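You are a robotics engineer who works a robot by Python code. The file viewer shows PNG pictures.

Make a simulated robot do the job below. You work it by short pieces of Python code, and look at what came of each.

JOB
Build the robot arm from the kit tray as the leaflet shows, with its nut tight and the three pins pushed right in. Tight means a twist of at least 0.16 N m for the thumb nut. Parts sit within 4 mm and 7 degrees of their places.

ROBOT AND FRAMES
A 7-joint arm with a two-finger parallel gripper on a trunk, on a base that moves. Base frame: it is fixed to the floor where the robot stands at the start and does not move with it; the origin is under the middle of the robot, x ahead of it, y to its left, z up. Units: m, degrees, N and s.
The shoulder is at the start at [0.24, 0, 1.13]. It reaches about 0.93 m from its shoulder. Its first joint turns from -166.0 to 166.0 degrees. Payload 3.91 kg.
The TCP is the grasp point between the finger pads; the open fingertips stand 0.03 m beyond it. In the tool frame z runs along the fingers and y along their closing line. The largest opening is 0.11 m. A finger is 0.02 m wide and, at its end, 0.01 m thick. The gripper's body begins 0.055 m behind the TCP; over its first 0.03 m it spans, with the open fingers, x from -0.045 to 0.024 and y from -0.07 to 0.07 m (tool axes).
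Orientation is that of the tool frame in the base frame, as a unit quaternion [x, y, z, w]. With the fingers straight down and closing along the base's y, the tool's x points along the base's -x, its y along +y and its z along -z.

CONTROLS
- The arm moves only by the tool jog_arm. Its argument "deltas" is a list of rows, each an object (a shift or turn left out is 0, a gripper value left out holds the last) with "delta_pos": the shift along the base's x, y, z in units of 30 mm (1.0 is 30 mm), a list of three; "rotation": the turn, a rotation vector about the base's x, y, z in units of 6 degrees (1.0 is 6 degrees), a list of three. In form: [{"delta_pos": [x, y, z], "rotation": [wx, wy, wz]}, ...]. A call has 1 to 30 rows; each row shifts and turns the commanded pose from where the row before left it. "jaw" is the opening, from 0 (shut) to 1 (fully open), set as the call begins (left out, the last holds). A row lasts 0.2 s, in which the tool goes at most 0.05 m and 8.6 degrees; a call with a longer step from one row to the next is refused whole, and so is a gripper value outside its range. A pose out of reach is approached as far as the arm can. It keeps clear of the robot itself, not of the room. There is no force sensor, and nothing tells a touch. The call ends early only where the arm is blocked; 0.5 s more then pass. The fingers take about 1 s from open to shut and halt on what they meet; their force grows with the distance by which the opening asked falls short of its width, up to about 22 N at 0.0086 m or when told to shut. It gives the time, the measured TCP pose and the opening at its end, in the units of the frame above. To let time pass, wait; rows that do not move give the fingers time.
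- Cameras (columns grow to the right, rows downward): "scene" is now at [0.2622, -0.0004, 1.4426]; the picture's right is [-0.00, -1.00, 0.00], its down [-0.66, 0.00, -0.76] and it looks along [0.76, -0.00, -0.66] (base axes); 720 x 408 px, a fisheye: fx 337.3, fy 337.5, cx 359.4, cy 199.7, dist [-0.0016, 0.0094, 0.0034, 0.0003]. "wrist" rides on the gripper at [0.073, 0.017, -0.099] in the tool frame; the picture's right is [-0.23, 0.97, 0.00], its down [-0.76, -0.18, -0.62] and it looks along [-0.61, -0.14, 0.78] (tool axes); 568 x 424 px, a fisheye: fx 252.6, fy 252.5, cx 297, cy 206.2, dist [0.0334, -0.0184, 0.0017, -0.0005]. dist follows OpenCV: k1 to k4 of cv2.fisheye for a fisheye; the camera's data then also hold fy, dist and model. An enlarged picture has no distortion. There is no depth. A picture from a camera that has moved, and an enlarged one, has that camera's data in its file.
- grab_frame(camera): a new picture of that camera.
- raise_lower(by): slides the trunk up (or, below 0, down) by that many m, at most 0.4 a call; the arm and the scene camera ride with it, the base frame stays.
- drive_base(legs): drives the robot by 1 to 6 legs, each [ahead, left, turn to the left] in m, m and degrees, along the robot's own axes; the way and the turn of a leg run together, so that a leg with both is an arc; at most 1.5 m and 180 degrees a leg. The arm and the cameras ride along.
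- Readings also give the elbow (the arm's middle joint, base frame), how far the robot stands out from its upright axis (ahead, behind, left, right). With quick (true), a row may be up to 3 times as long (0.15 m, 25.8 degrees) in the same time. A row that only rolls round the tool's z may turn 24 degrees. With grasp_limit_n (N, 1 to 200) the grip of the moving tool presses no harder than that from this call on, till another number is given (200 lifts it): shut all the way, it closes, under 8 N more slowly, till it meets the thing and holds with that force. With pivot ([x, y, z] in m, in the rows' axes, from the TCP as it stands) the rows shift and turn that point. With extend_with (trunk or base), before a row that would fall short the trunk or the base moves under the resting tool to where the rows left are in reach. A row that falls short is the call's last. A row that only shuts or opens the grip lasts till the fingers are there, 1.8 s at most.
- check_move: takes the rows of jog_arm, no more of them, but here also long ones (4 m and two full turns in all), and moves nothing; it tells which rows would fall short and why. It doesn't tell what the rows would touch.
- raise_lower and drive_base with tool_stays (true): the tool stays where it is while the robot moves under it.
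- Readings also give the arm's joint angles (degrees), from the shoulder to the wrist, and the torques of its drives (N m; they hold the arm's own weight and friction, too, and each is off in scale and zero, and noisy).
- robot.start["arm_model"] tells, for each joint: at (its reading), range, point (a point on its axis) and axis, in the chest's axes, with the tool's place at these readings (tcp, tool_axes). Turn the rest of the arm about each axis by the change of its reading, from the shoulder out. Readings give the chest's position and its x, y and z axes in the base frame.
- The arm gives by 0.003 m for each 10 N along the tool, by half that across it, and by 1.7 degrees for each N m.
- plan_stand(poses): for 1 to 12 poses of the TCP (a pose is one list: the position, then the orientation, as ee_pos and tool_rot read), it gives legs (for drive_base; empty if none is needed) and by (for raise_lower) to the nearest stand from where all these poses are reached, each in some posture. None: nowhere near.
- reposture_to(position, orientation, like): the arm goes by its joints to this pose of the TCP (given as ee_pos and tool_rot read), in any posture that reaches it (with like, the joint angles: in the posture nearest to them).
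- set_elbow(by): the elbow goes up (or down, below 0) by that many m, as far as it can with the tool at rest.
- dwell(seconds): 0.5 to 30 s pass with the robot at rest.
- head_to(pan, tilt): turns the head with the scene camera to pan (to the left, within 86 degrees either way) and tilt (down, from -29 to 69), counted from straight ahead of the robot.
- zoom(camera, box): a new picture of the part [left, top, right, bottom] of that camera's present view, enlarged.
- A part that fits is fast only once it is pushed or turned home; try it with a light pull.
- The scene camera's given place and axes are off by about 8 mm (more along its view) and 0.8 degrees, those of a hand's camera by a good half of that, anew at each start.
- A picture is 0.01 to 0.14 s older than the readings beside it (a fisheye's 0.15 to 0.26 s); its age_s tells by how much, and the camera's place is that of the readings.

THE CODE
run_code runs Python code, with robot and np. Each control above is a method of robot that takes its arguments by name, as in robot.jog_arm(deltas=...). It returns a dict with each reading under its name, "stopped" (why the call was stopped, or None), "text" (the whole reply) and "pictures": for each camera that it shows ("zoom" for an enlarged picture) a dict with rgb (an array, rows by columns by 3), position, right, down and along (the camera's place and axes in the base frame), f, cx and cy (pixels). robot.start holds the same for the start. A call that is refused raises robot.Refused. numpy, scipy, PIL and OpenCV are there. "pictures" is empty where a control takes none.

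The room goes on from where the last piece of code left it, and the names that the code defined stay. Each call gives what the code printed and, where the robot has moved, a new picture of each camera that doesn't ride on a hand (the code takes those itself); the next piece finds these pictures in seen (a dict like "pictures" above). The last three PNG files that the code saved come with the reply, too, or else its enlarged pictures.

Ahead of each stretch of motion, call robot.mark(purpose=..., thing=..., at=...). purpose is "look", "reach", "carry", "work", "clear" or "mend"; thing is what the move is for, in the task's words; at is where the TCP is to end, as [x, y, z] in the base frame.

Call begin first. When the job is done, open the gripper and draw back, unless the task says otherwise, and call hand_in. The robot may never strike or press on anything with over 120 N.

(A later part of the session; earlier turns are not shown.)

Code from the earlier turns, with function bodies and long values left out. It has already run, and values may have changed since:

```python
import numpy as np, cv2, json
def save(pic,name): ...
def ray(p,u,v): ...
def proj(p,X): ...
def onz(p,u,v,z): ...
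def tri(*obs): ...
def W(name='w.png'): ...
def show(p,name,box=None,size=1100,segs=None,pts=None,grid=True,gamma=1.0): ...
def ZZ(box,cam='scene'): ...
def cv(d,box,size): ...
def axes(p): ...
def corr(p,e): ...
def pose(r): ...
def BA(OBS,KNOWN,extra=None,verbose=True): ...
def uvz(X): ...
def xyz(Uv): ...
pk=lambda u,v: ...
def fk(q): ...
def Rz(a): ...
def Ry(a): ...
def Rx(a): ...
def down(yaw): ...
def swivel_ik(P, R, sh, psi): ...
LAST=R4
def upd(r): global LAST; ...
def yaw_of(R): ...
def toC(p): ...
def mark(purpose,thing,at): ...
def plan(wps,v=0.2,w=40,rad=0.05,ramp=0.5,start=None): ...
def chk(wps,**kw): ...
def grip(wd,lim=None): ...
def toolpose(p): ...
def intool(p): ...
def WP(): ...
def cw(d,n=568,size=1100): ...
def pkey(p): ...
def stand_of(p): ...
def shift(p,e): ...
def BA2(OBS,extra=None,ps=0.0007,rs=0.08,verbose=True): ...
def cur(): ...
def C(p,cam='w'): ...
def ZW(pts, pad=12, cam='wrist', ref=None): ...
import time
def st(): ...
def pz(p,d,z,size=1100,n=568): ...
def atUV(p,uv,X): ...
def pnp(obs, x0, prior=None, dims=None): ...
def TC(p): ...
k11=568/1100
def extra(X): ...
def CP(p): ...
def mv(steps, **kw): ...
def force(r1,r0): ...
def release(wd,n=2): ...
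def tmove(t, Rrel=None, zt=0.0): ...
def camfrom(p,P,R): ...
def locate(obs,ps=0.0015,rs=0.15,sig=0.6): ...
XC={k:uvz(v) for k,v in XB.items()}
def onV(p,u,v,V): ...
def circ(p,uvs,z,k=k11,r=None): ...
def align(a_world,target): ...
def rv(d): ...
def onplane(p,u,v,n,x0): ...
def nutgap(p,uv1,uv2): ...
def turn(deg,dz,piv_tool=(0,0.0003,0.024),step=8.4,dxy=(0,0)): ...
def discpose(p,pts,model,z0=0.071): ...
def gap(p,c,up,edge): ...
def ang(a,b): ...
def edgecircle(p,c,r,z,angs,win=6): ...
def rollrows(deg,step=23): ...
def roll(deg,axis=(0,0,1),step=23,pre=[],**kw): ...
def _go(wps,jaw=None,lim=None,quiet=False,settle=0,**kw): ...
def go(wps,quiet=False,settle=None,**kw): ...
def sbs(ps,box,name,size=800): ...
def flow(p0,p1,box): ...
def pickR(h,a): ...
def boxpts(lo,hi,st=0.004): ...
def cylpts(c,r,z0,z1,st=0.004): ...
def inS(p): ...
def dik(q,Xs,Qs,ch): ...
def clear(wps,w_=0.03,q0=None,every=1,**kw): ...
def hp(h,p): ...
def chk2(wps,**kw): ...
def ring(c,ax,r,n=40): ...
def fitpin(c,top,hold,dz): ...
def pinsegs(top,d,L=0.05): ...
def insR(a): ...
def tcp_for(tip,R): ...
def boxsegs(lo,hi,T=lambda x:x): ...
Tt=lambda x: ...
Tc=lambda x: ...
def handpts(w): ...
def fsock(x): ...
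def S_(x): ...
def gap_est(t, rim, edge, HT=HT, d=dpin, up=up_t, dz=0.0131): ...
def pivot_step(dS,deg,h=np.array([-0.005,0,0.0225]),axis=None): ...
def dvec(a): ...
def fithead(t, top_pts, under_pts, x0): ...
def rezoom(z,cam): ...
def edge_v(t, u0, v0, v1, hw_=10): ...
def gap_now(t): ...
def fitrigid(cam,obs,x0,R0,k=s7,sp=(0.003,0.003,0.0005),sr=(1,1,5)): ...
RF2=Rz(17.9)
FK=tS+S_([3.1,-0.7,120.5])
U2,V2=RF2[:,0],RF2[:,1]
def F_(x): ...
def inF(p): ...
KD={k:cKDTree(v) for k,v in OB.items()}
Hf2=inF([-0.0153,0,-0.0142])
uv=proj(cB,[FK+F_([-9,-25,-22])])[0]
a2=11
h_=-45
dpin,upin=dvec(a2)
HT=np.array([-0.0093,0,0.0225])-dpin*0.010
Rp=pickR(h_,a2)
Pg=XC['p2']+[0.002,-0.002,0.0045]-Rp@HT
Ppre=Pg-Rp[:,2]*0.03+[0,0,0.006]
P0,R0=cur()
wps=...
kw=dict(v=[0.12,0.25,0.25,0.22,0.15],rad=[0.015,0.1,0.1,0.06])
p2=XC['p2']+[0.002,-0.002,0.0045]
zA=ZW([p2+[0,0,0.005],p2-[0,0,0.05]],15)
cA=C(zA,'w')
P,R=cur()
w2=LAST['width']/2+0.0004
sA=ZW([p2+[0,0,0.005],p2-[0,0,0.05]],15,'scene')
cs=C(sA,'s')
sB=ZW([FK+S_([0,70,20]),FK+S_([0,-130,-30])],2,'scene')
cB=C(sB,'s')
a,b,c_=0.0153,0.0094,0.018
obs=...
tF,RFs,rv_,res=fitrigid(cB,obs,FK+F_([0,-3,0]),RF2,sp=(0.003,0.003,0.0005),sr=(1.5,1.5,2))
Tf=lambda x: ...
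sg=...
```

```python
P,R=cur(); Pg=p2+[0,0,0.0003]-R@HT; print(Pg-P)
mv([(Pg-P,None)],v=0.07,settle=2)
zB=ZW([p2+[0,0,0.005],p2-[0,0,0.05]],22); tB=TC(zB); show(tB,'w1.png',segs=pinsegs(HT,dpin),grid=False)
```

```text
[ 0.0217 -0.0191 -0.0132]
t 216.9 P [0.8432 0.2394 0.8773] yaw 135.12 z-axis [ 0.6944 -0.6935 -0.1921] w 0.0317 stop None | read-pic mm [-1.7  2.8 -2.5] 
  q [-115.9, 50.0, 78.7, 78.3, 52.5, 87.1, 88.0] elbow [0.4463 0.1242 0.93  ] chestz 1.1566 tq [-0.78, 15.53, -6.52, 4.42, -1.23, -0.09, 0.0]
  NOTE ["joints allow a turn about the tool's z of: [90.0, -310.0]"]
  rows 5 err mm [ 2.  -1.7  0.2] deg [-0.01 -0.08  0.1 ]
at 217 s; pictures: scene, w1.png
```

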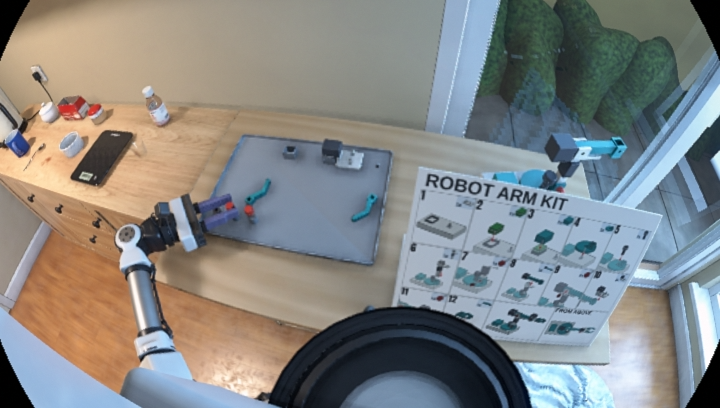

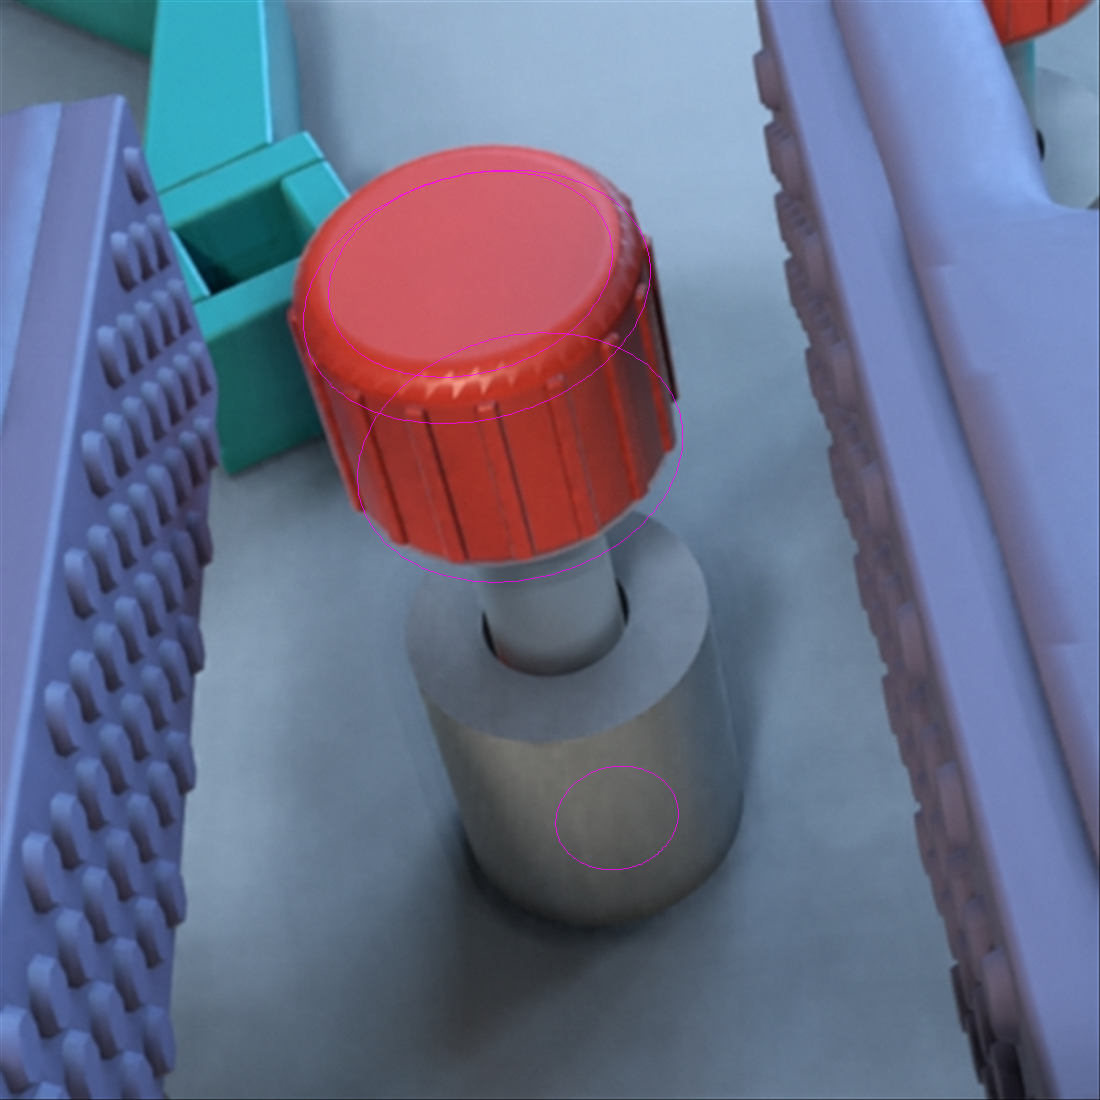

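```python
grip(0.0); time.sleep(0.3)
zB=ZW([p2+[0,0,0.005],p2-[0,0,0.05]],22); tB=TC(zB); show(tB,'w1.png',segs=pinsegs(HT,dpin),grid=False)
HT2=HT+np.array([0.0008,0,0.0002]); TIP=HT2+0.05*dpin
HELD=np.vstack([np.array([s[0] for s in ring(HT2+dpin*l,dpin,0.009 if l<0.0141 else 0.004,12)]) for l in np.linspace(0,0.05,26)])
Ri=RF2@Ry(-a2)@down(0); Pi=tcp_for(Hf2-U2*0.006,Ri); print(Pi)
P0,R0=cur()
wps=[(P0+[0,0,0.04],R0),([0.90,0.19,0.99],hp(-52,50)),([0.98,-0.02,1.09],hp(-88,8)),([0.985,-0.30,1.11],down(48)),(Pi+[-0.002,0.005,0.06],RF2@Ry(-5)@down(2)),(Pi,Ri)]
kw=dict(v=[0.08,0.22,0.25,0.25,0.22,0.1],rad=[0.015,0.1,0.1,0.1,0.04])
qp=clear(wps,0.0175,every=2,**kw); print(chk2(wps+[(Pi+U2*0.043,Ri)],v=0.3,w=55,rad=0.05))
```

```text
t 217.9 P [0.841  0.2416 0.8758] yaw 135.12 z-axis [ 0.6952 -0.6933 -0.1897] w 0.0167 stop None | read-pic mm [ 0.4  0.7 -0.9] 
  q [-115.9, 49.9, 78.6, 78.3, 52.4, 87.1, 88.2] elbow [0.4494 0.1264 0.9291] chestz 1.1566 tq [-0.31, 15.55, -6.69, 4.64, -1.17, -0.09, -0.03]
  NOTE ["joints allow a turn about the tool's z of: [90.0, -310.0]"]
[ 0.9875 -0.4955  1.0189]
0 [0.841 0.242 0.876] [-116.   50.   79.   79.   52.   87.   88.] E [0.45 0.12 0.93] er0.000 [('box-rim', 10), ('body-rim', 30), ('link-rim', 32)]
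2 [0.841 0.242 0.888] [-116.   51.   78.   80.   52.   87.   86.] E [0.44 0.13 0.93] er0.000 [('box-rim', 22), ('body-rim', 43), ('link-rim', 44)]
4 [0.846 0.237 0.921] [-116.   53.   77.   84.   52.   85.   82.] E [0.44 0.14 0.95] er0.000 [('box-rim', 57), ('held-rim', 71), ('body-rim', 77)]
6 [0.878 0.208 0.963] [-112.   64.   79.   94.   59.   81.   71.] E [0.45 0.17 1.  ] er0.000 []
8 [0.909 0.16  1.001] [-105.   74.   79.  101.   64.   80.   62.] E [0.48 0.2  1.07] er0.000 []
10 [0.932 0.105 1.03 ] [-97.  83.  78. 106.  67.  83.  58.] E [0.53 0.22 1.12] er0.000 []
12 [0.956 0.041 1.06 ] [-87.  93.  78. 109.  69.  87.  54.] E [0.59 0.21 1.18] er0.000 []
14 [ 0.973 -0.027  1.083] [-74. 101.  79. 109.  69.  92.  51.] E [0.67 0.19 1.23] er0.000 []
16 [ 0.982 -0.124  1.097] [-62. 104.  78. 110.  69.  93.  54.] E [0.73 0.15 1.25] er0.000 [('body-leaflet', 95), ('fing-leaflet', 97)]
18 [ 0.984 -0.223  1.104] [-48. 106.  79. 108.  69.  94.  57.] E [0.79 0.09 1.26] er0.000 [('fing-leaflet', 99)]
20 [ 0.985 -0.319  1.103] [-33. 108.  81. 103.  71.  94.  62.] E [0.84 0.01 1.27] er0.000 [('fing-beam', 86)]
22 [ 0.985 -0.406  1.093] [-19. 107.  85.  96.  75.  94.  69.] E [ 0.87 -0.06  1.27] er0.000 [('held-beam', 44), ('fing-beam', 44), ('fing-column', 74)]
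24 [ 0.986 -0.484  1.071] [ -7. 106.  89.  89.  80.  93.  78.] E [ 0.89 -0.14  1.25] er0.000 [('held-beam', 25), ('held-column', 29), ('fing-beam', 45)]
26 [ 0.987 -0.494  1.035] [ -5. 104.  93.  90.  85.  90.  77.] E [ 0.89 -0.15  1.24] er0.000 [('held-column', 6), ('held-beam', 13), ('fing-beam', 41)]
28 [ 0.987 -0.496  1.019] [ -4. 104.  94.  91.  87.  88.  76.] E [ 0.89 -0.15  1.24] er0.000 [('held-column', 6), ('held-beam', 12), ('cam-leaflet', 29)]
(21, 'every row is in reach')
at 218 s; pictures: scene, w1.png
```

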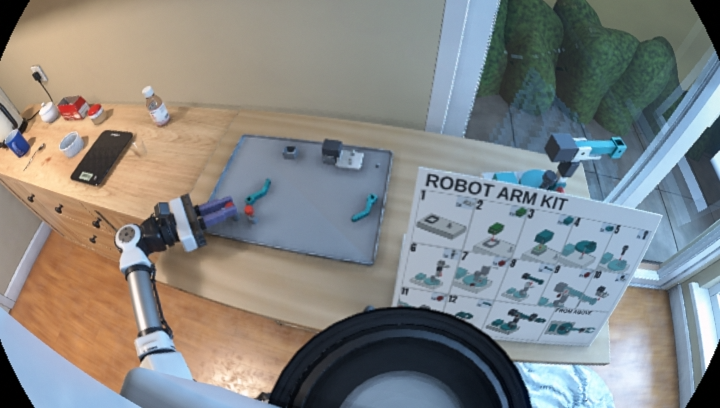

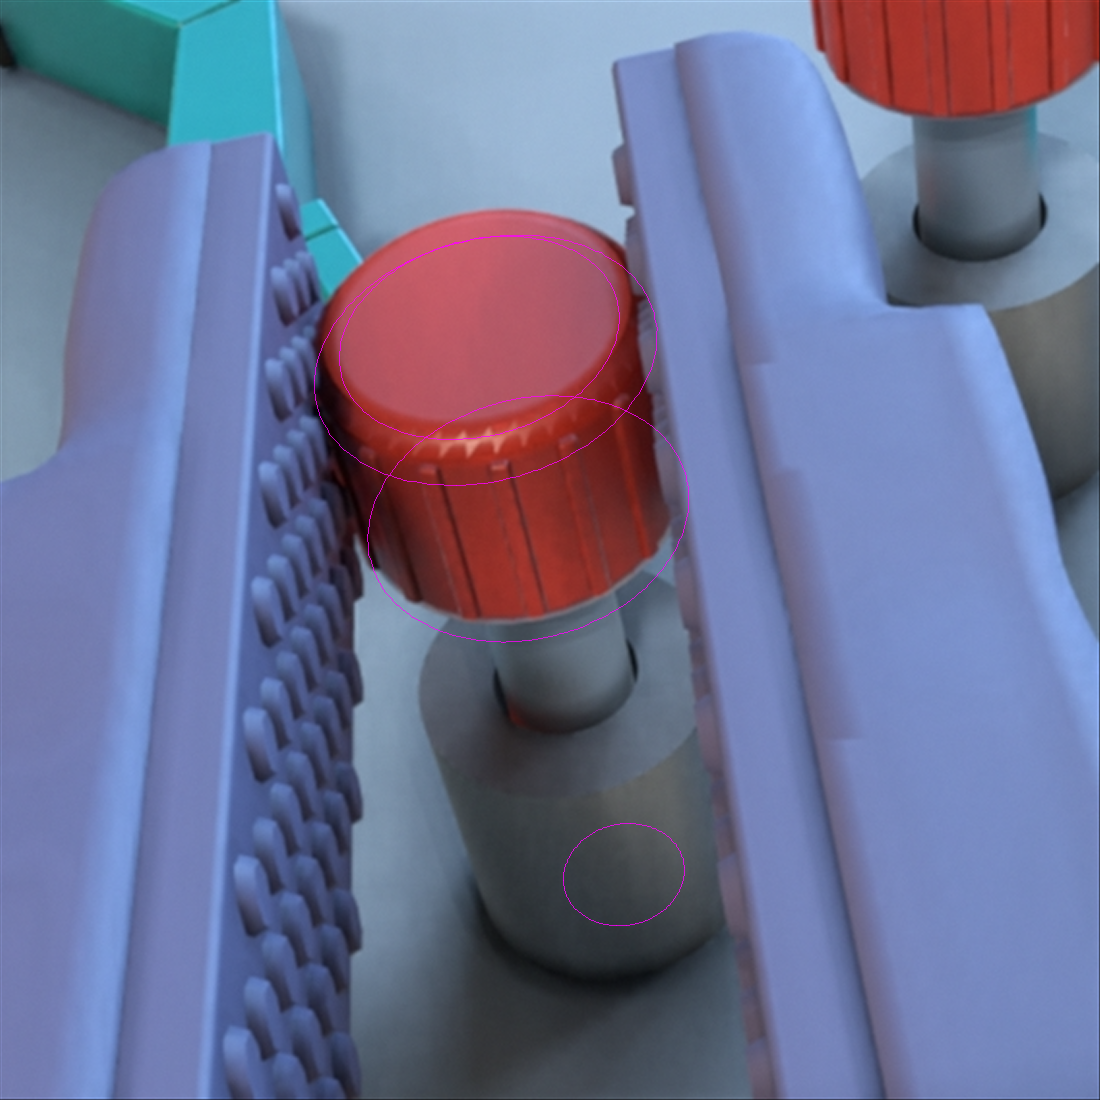

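```python
HT=HT+np.array([0.0011,0,0.0003]); TIP=HT+0.05*dpin
Pi=tcp_for(Hf2-U2*0.008,Ri)
wps=[(P0+[0,0,0.04],R0),([0.90,0.19,0.99],hp(-52,50)),([0.98,-0.02,1.09],hp(-88,8)),([0.985,-0.30,1.11],down(48)),(Pi+[-0.002,0.005,0.06],RF2@Ry(-5)@down(2)),(Pi,Ri)]
mark('carry','second pin',Pi)
go(wps,**kw); T1=LAST
P,R=cur()
zE=ZW([P+R@TIP,Hf2+[0,0,0.016],Hf2-[0,0,0.012]],12); cE=C(zE,'w'); show(cE,'w1.png',segs=pinsegs(P+R@HT,R@dpin)+ring(Hf2,U2,0.0045),grid=False)
sE=ZW([Hf2],10,'scene'); cs=C(sE,'s'); show(cs,'s1.png',gamma=0.8)
uv=proj(cs,[Hf2])[0]; show(cs,'s2.png',box=[uv[0]-60,uv[1]-60,uv[0]+120,uv[1]+120],gamma=1.0)
```

```text
t 224.4 P [ 0.9849 -0.497   1.0207] yaw 17.88 z-axis [ 0.1813  0.0547 -0.9819] w 0.0167 stop None | read-pic mm [ 0.1  0.  -0.6] 
  q [-4.7, 103.2, 93.6, 91.6, 87.5, 88.7, 75.3] elbow [ 0.8934 -0.1509  1.2372] chestz 1.1566 tq [-0.58, 18.42, -8.37, -2.34, 0.15, 0.06, -0.02]
  NOTE ["joints allow a turn about the tool's z of: [90.0, -250.0]"]
  rows 28 err mm [-1.  -0.9  1.6] deg [-0.22  0.02 -0.02]
at 224 s; pictures: scene, w1.png, s1.png, s2.png
```

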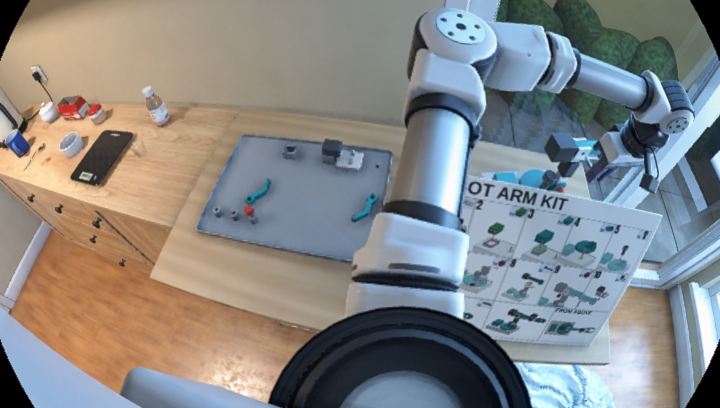

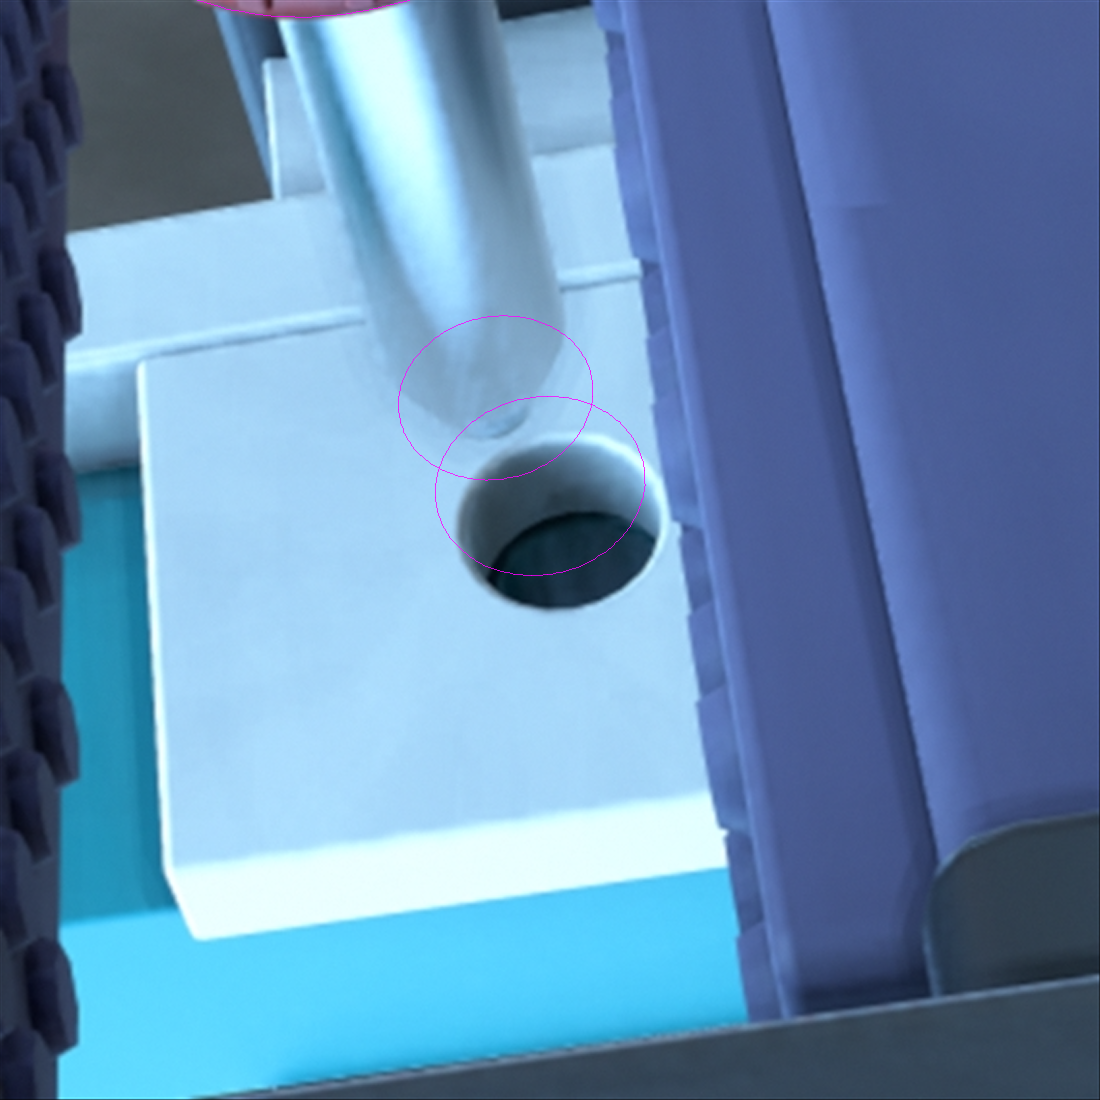

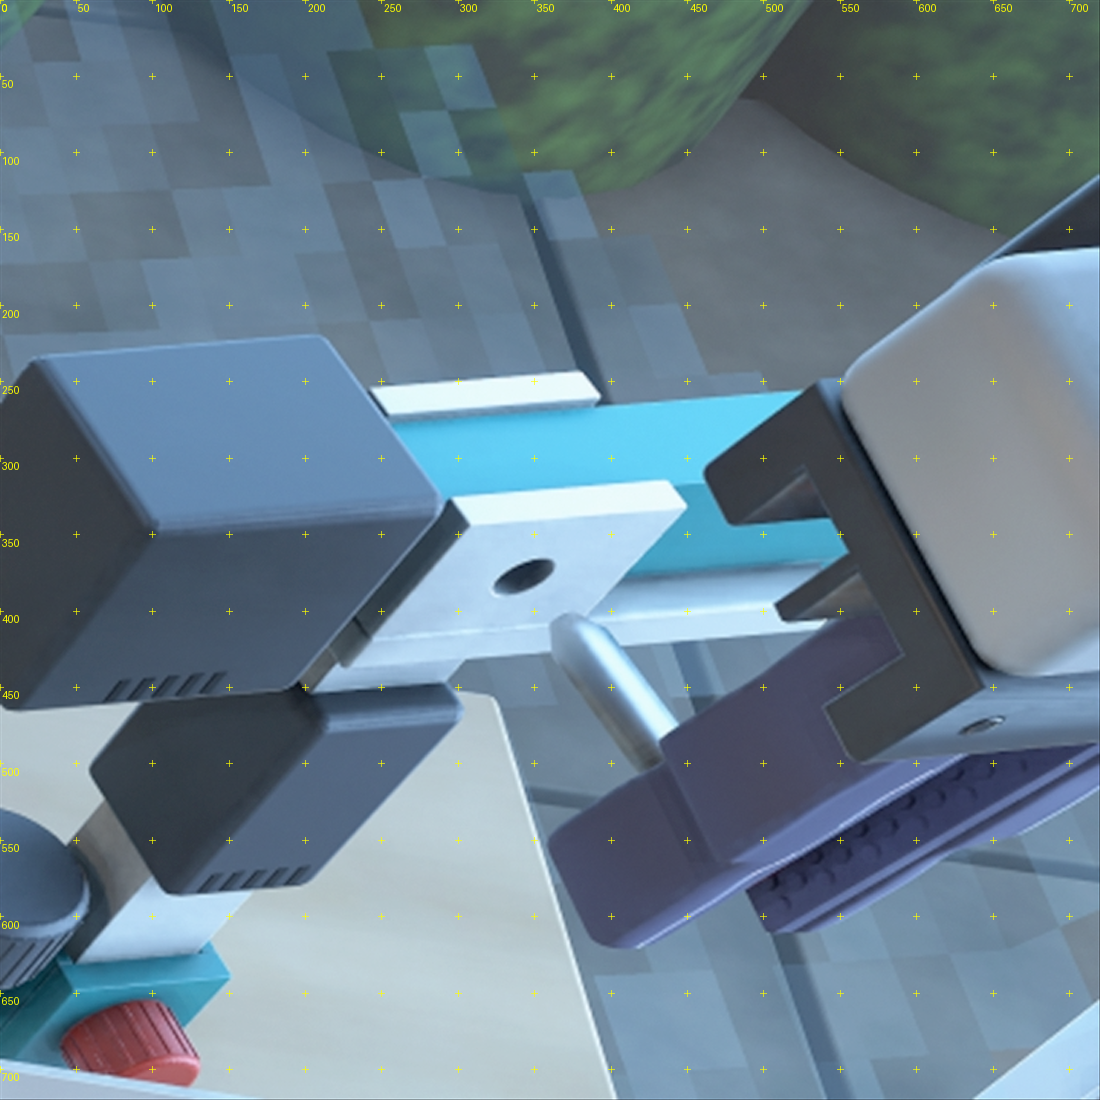

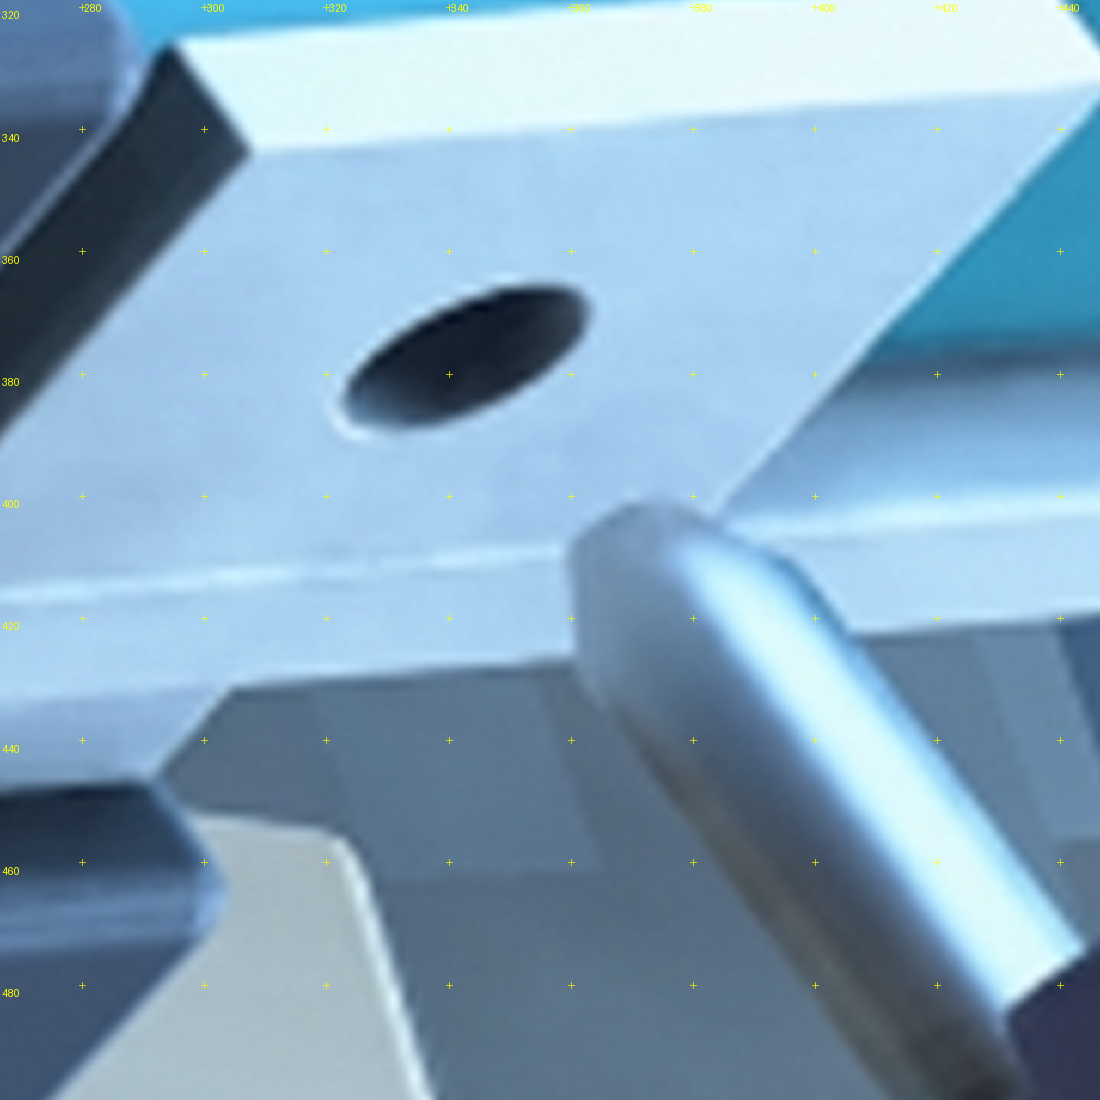

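```python
Hh,e1=tri((cE,562*k11,522*k11),(cs,342.5,377.5)); Tp,e2=tri((cE,488*k11,403*k11),(cs,369.5,406))
print(Hh,e1,Tp,e2,'hole-tip',RF2.T@(Hh-Tp)*1e3,'model tip',P+R@TIP)
for g in (7,9,11):
    t0=onplane(cE,488*k11,403*k11,U2,P+R@TIP)
    X=onplane(cE,562*k11,522*k11,U2,t0+U2*g*1e-3); print(g,RF2.T@(X-t0)*1e3,[(RF2.T@(onplane(cE,u*k11,v*k11,U2,X)-X)*1e3).round(1) for u,v in [(167,868),(139,364)]])
show(cE,'w1.png',box=[220,205,360,335],gamma=0.45,grid=False,segs=ring(Hh,U2,0.0045)+ring(Hh+U2*0.0063,U2,0.0044))
```

```text
[ 1.0394 -0.4777  1.0027] [0.0, 0.0] [ 1.031  -0.4821  1.0026] [0.0001, 0.0001] hole-tip [9.3579 1.6224 0.0861] model tip [ 1.0347 -0.4809  0.9998]
7 [7.     1.8844 1.65  ] [array([ -0. , -17.5,  13.4]), array([  0. , -17.6, -11.4])]
9 [9.     1.7466 0.3553] [array([ -0. , -17.7,  13.6]), array([ -0. , -17.8, -11.6])]
11 [11.      1.6088 -0.9393] [array([  0. , -18. ,  13.7]), array([ -0. , -18.1, -11.7])]
at 224 s; pictures: w1.png
```

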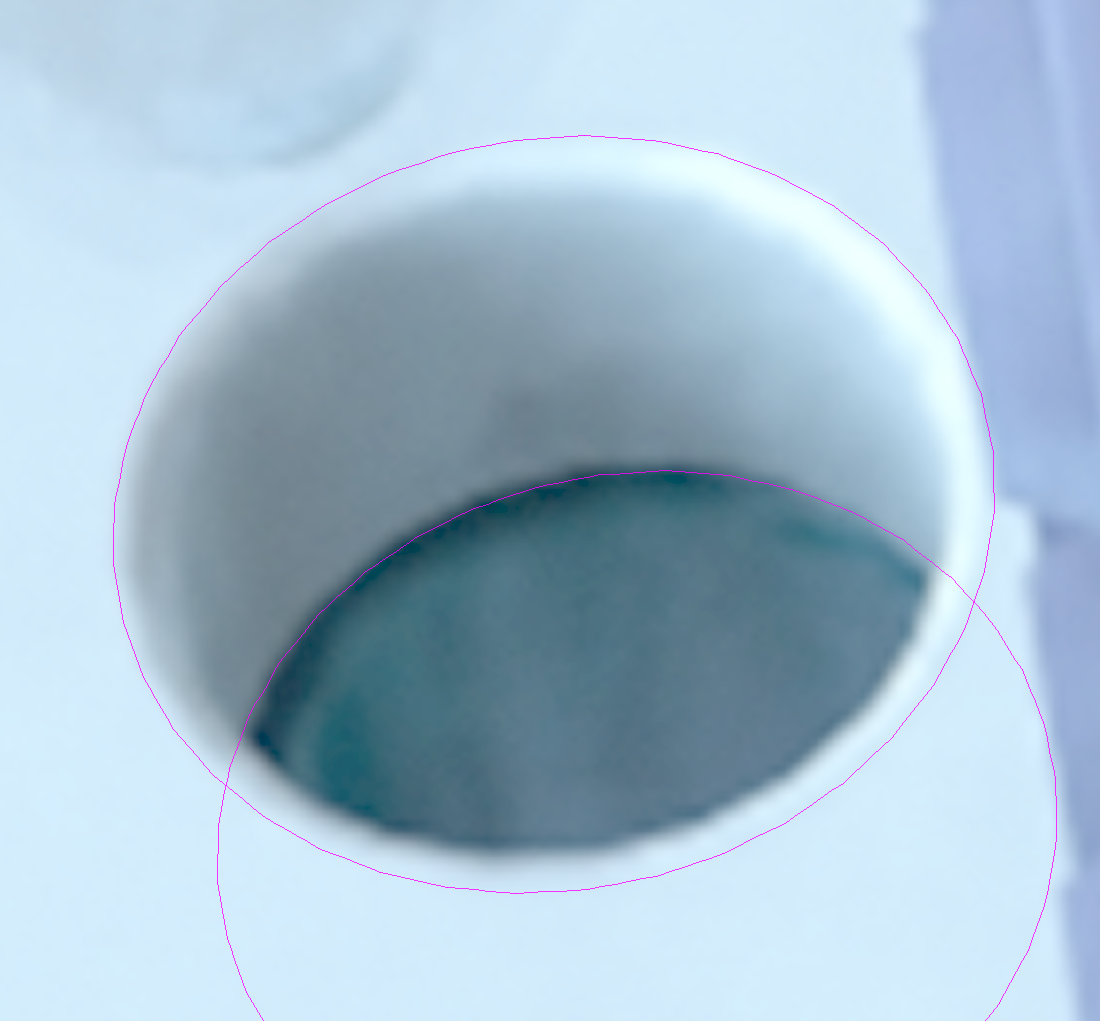

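```python
mark('work','second pin through fork and beam',P+F_([46,1.65,0]))
sE0=sE
mv([(F_([4,1.65,0]),None),(F_([21,1.65,0]),None)],v=0.025,rad=0.002,settle=2)
f=RF2.T@force(LAST,T1)[:3]; print(f)
P,R=cur()
zE=ZW([P+R@HT,Hf2+[0,0,0.016],Hf2-[0,0,0.012]],12); cE=C(zE,'w'); show(cE,'w1.png',grid=False)
sE=ZW([Hf2],10,'scene'); cs=C(sE,'s'); show(cs,'s1.png',gamma=0.8)
print('motor shift px',flow(sE0,sE,[10,200,290,470]),'socket',flow(sE0,sE,[20,600,160,700]))
```

```text
t 226.3 P [ 1.0056 -0.4888  1.0193] yaw 17.83 z-axis [ 0.1838  0.055  -0.9814] w 0.0167 stop None | read-pic mm [-0.3  1.4  0.2] 
  q [-5.6, 102.9, 93.9, 89.5, 87.9, 88.3, 78.4] elbow [ 0.8936 -0.148   1.2337] chestz 1.1566 tq [-0.46, 17.51, -7.8, -1.94, 0.11, 0.03, -0.06]
  NOTE ["joints allow a turn about the tool's z of: [90.0, -250.0]"]
  rows 7 err mm [ 1.2  0.1 -1.5] deg [ 0.02 -0.14 -0.05]
[ 0.5715 -0.2477  1.95  ]
motor shift px [1.6396 4.7742] socket [1.6565 0.2841]
at 226 s; pictures: scene, w1.png, s1.png
```

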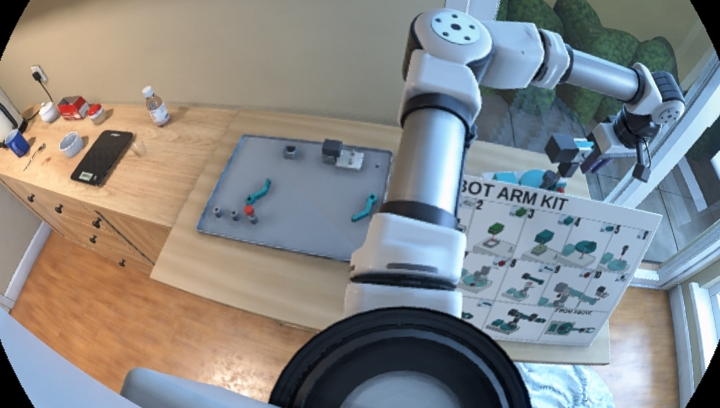

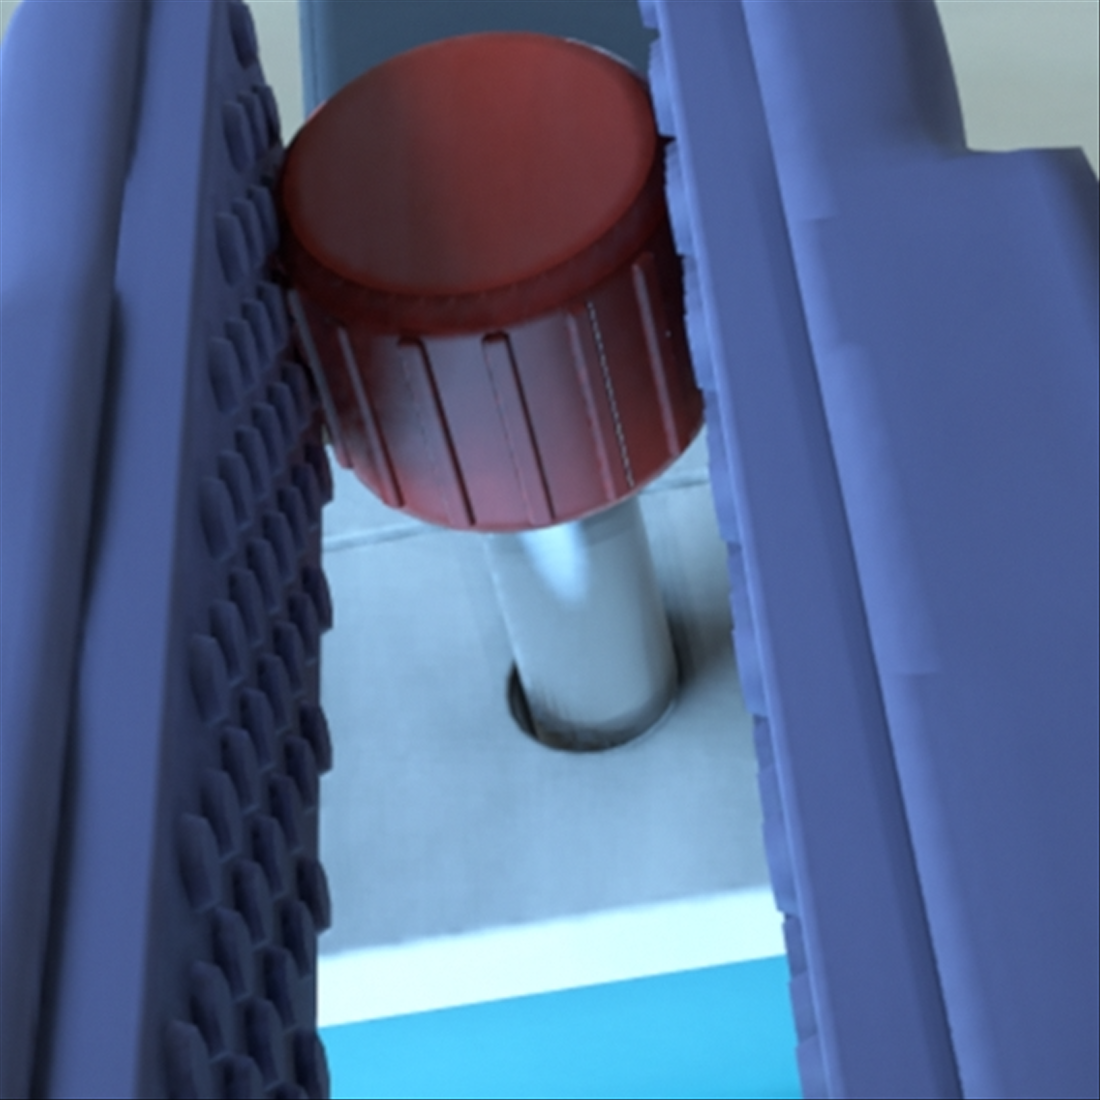

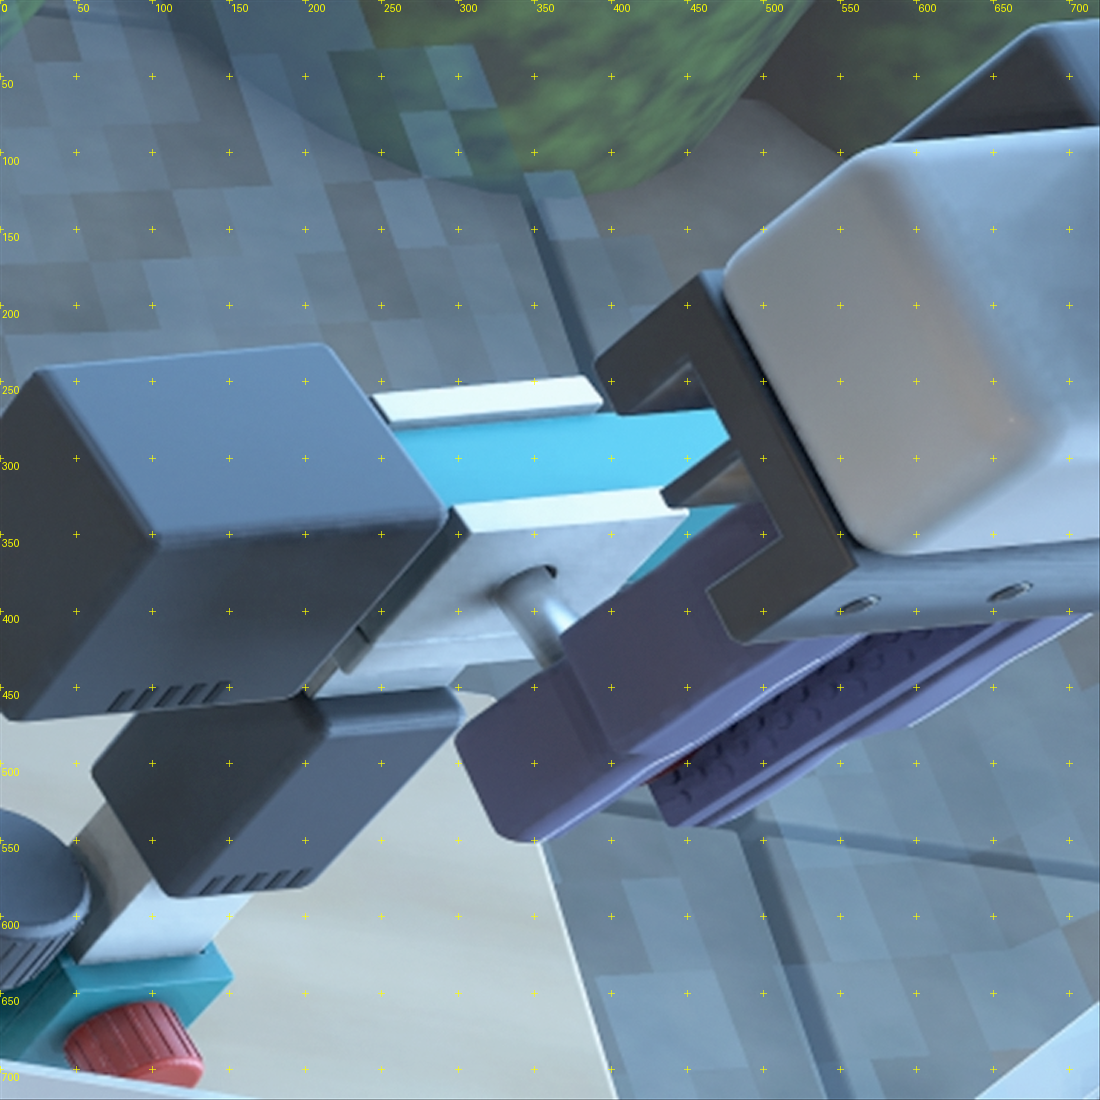

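```python
mv([(F_([3,-0.3,0.6]),None),(F_([21,-0.3,0.6]),None)],v=0.025,rad=0.002,settle=2)
f=RF2.T@force(LAST,T1)[:3]; print(f)
P,R=cur()
zE=ZW([P+R@HT,Hf2+[0,0,0.018],Hf2-[0,0,0.012]],14); tE=TC(zE); show(tE,'w1.png',grid=False,segs=pinsegs(HT,dpin))
sE=ZW([Hf2],10,'scene'); cs=C(sE,'s'); show(cs,'s1.png',gamma=0.8)
print('motor shift px',flow(sE0,sE,[10,200,200,470]),'socket',flow(sE0,sE,[20,600,160,700]))
```

```text
t 228.2 P [ 1.0245 -0.4839  1.0199] yaw 17.87 z-axis [ 0.1783  0.0548 -0.9824] w 0.0167 stop None | read-pic mm [0.4 0.6 0.5] 
  q [-5.6, 102.6, 94.1, 86.2, 87.9, 88.2, 81.6] elbow [ 0.8914 -0.1485  1.2352] chestz 1.1566 tq [-1.39, 18.62, -8.02, -2.86, 0.62, 0.03, 0.03]
  NOTE ["joints allow a turn about the tool's z of: [90.0, -260.0]"]
  rows 7 err mm [-1.2 -1.2 -0. ] deg [-0.02  0.32  0.04]
[-1.8478  0.1029  0.44  ]
motor shift px [-4.4272 -8.0276] socket [ 0.0312 -1.1636]
at 228 s; pictures: scene, w1.png, s1.png
```

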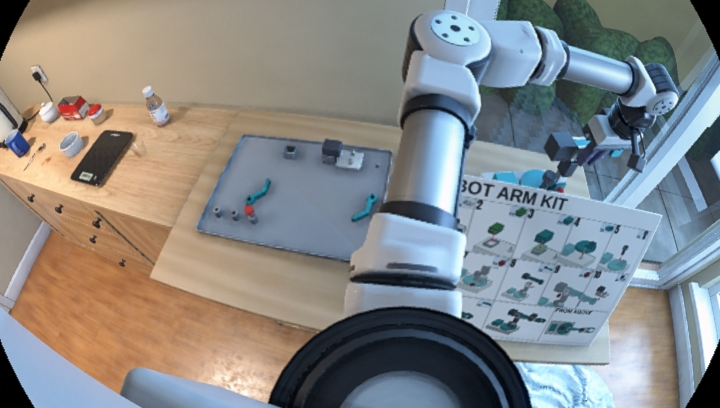

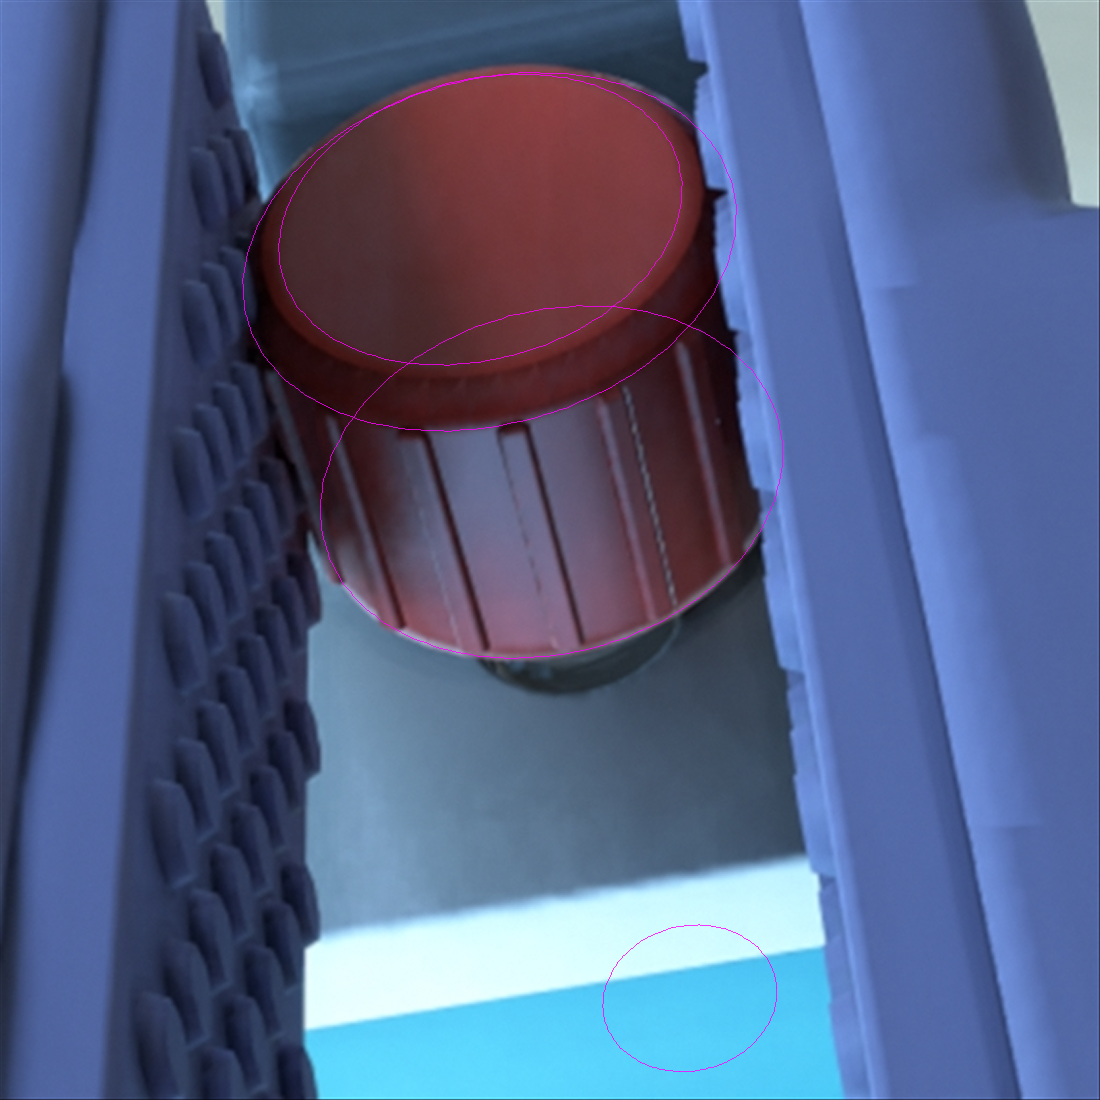

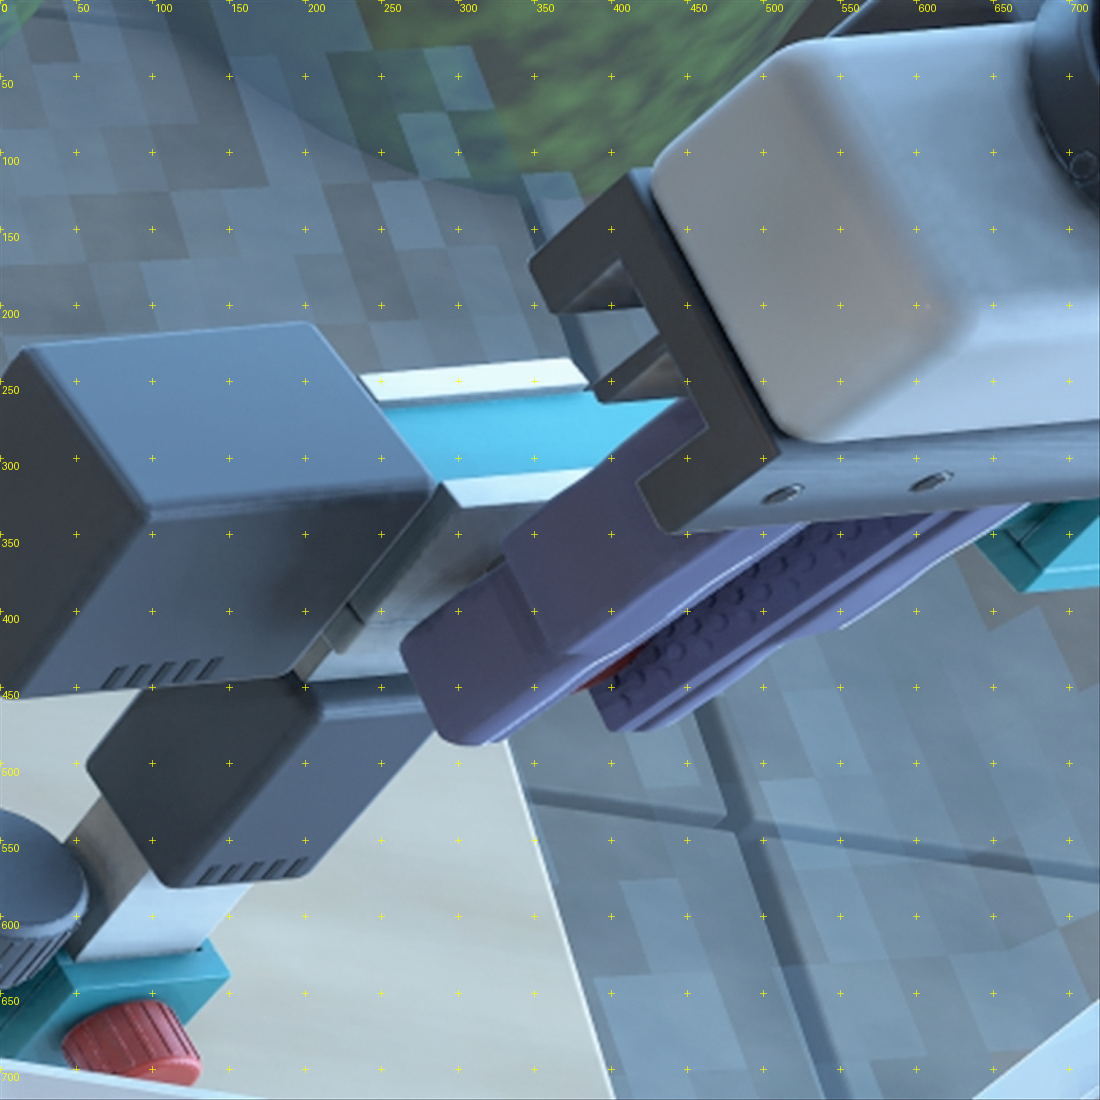

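```python
print(gap_est(tE,(575,693),(600,892),HT,dpin,upin,dz=0.0138))
def pin_look(Hf,dz,vr=(780,960)):
    global zE,tE,sE
    P,R=cur()
    zE=ZZ([275,140,345,245],'wrist'); tE=TC(zE); show(tE,'w1.png',grid=False,segs=pinsegs(HT,dpin),gamma=0.8)
    sE=ZW([Hf],10,'scene'); show(sE,'s1.png',gamma=0.8)
mv([(F_([6,0,0]),None)],v=0.012)
f=RF2.T@force(LAST,T1)[:3]; print(f)
pin_look(Hf2,0.0138)
print('motor shift px',flow(sE0,sE,[10,200,200,470]),'socket',flow(sE0,sE,[20,600,160,700]))
```

```text
[[ 7.9 -0.7]
 [ 8.3 -0.6]]
t 230.1 P [ 1.0274 -0.4823  1.0221] yaw 17.77 z-axis [ 0.1762  0.0521 -0.983 ] w 0.0167 stop None | read-pic mm [ 0.1  1.6 -0.2] 
  q [-5.7, 102.4, 94.0, 85.5, 87.7, 88.1, 82.6] elbow [ 0.8895 -0.1459  1.2323] chestz 1.1571 tq [-4.17, 18.53, -5.84, -4.11, 1.83, 0.19, -0.05]
  NOTE ["joints allow a turn about the tool's z of: [90.0, -260.0]"]
  rows 6 err mm [-2.8 -0.3  2.3] deg [-0.14  0.13 -0.11]
[-6.5012 -1.0948  3.75  ]
motor shift px [ -7.5143 -19.1344] socket [ 2.6736 -4.7878]
at 230 s; pictures: scene, w1.png, s1.png
```

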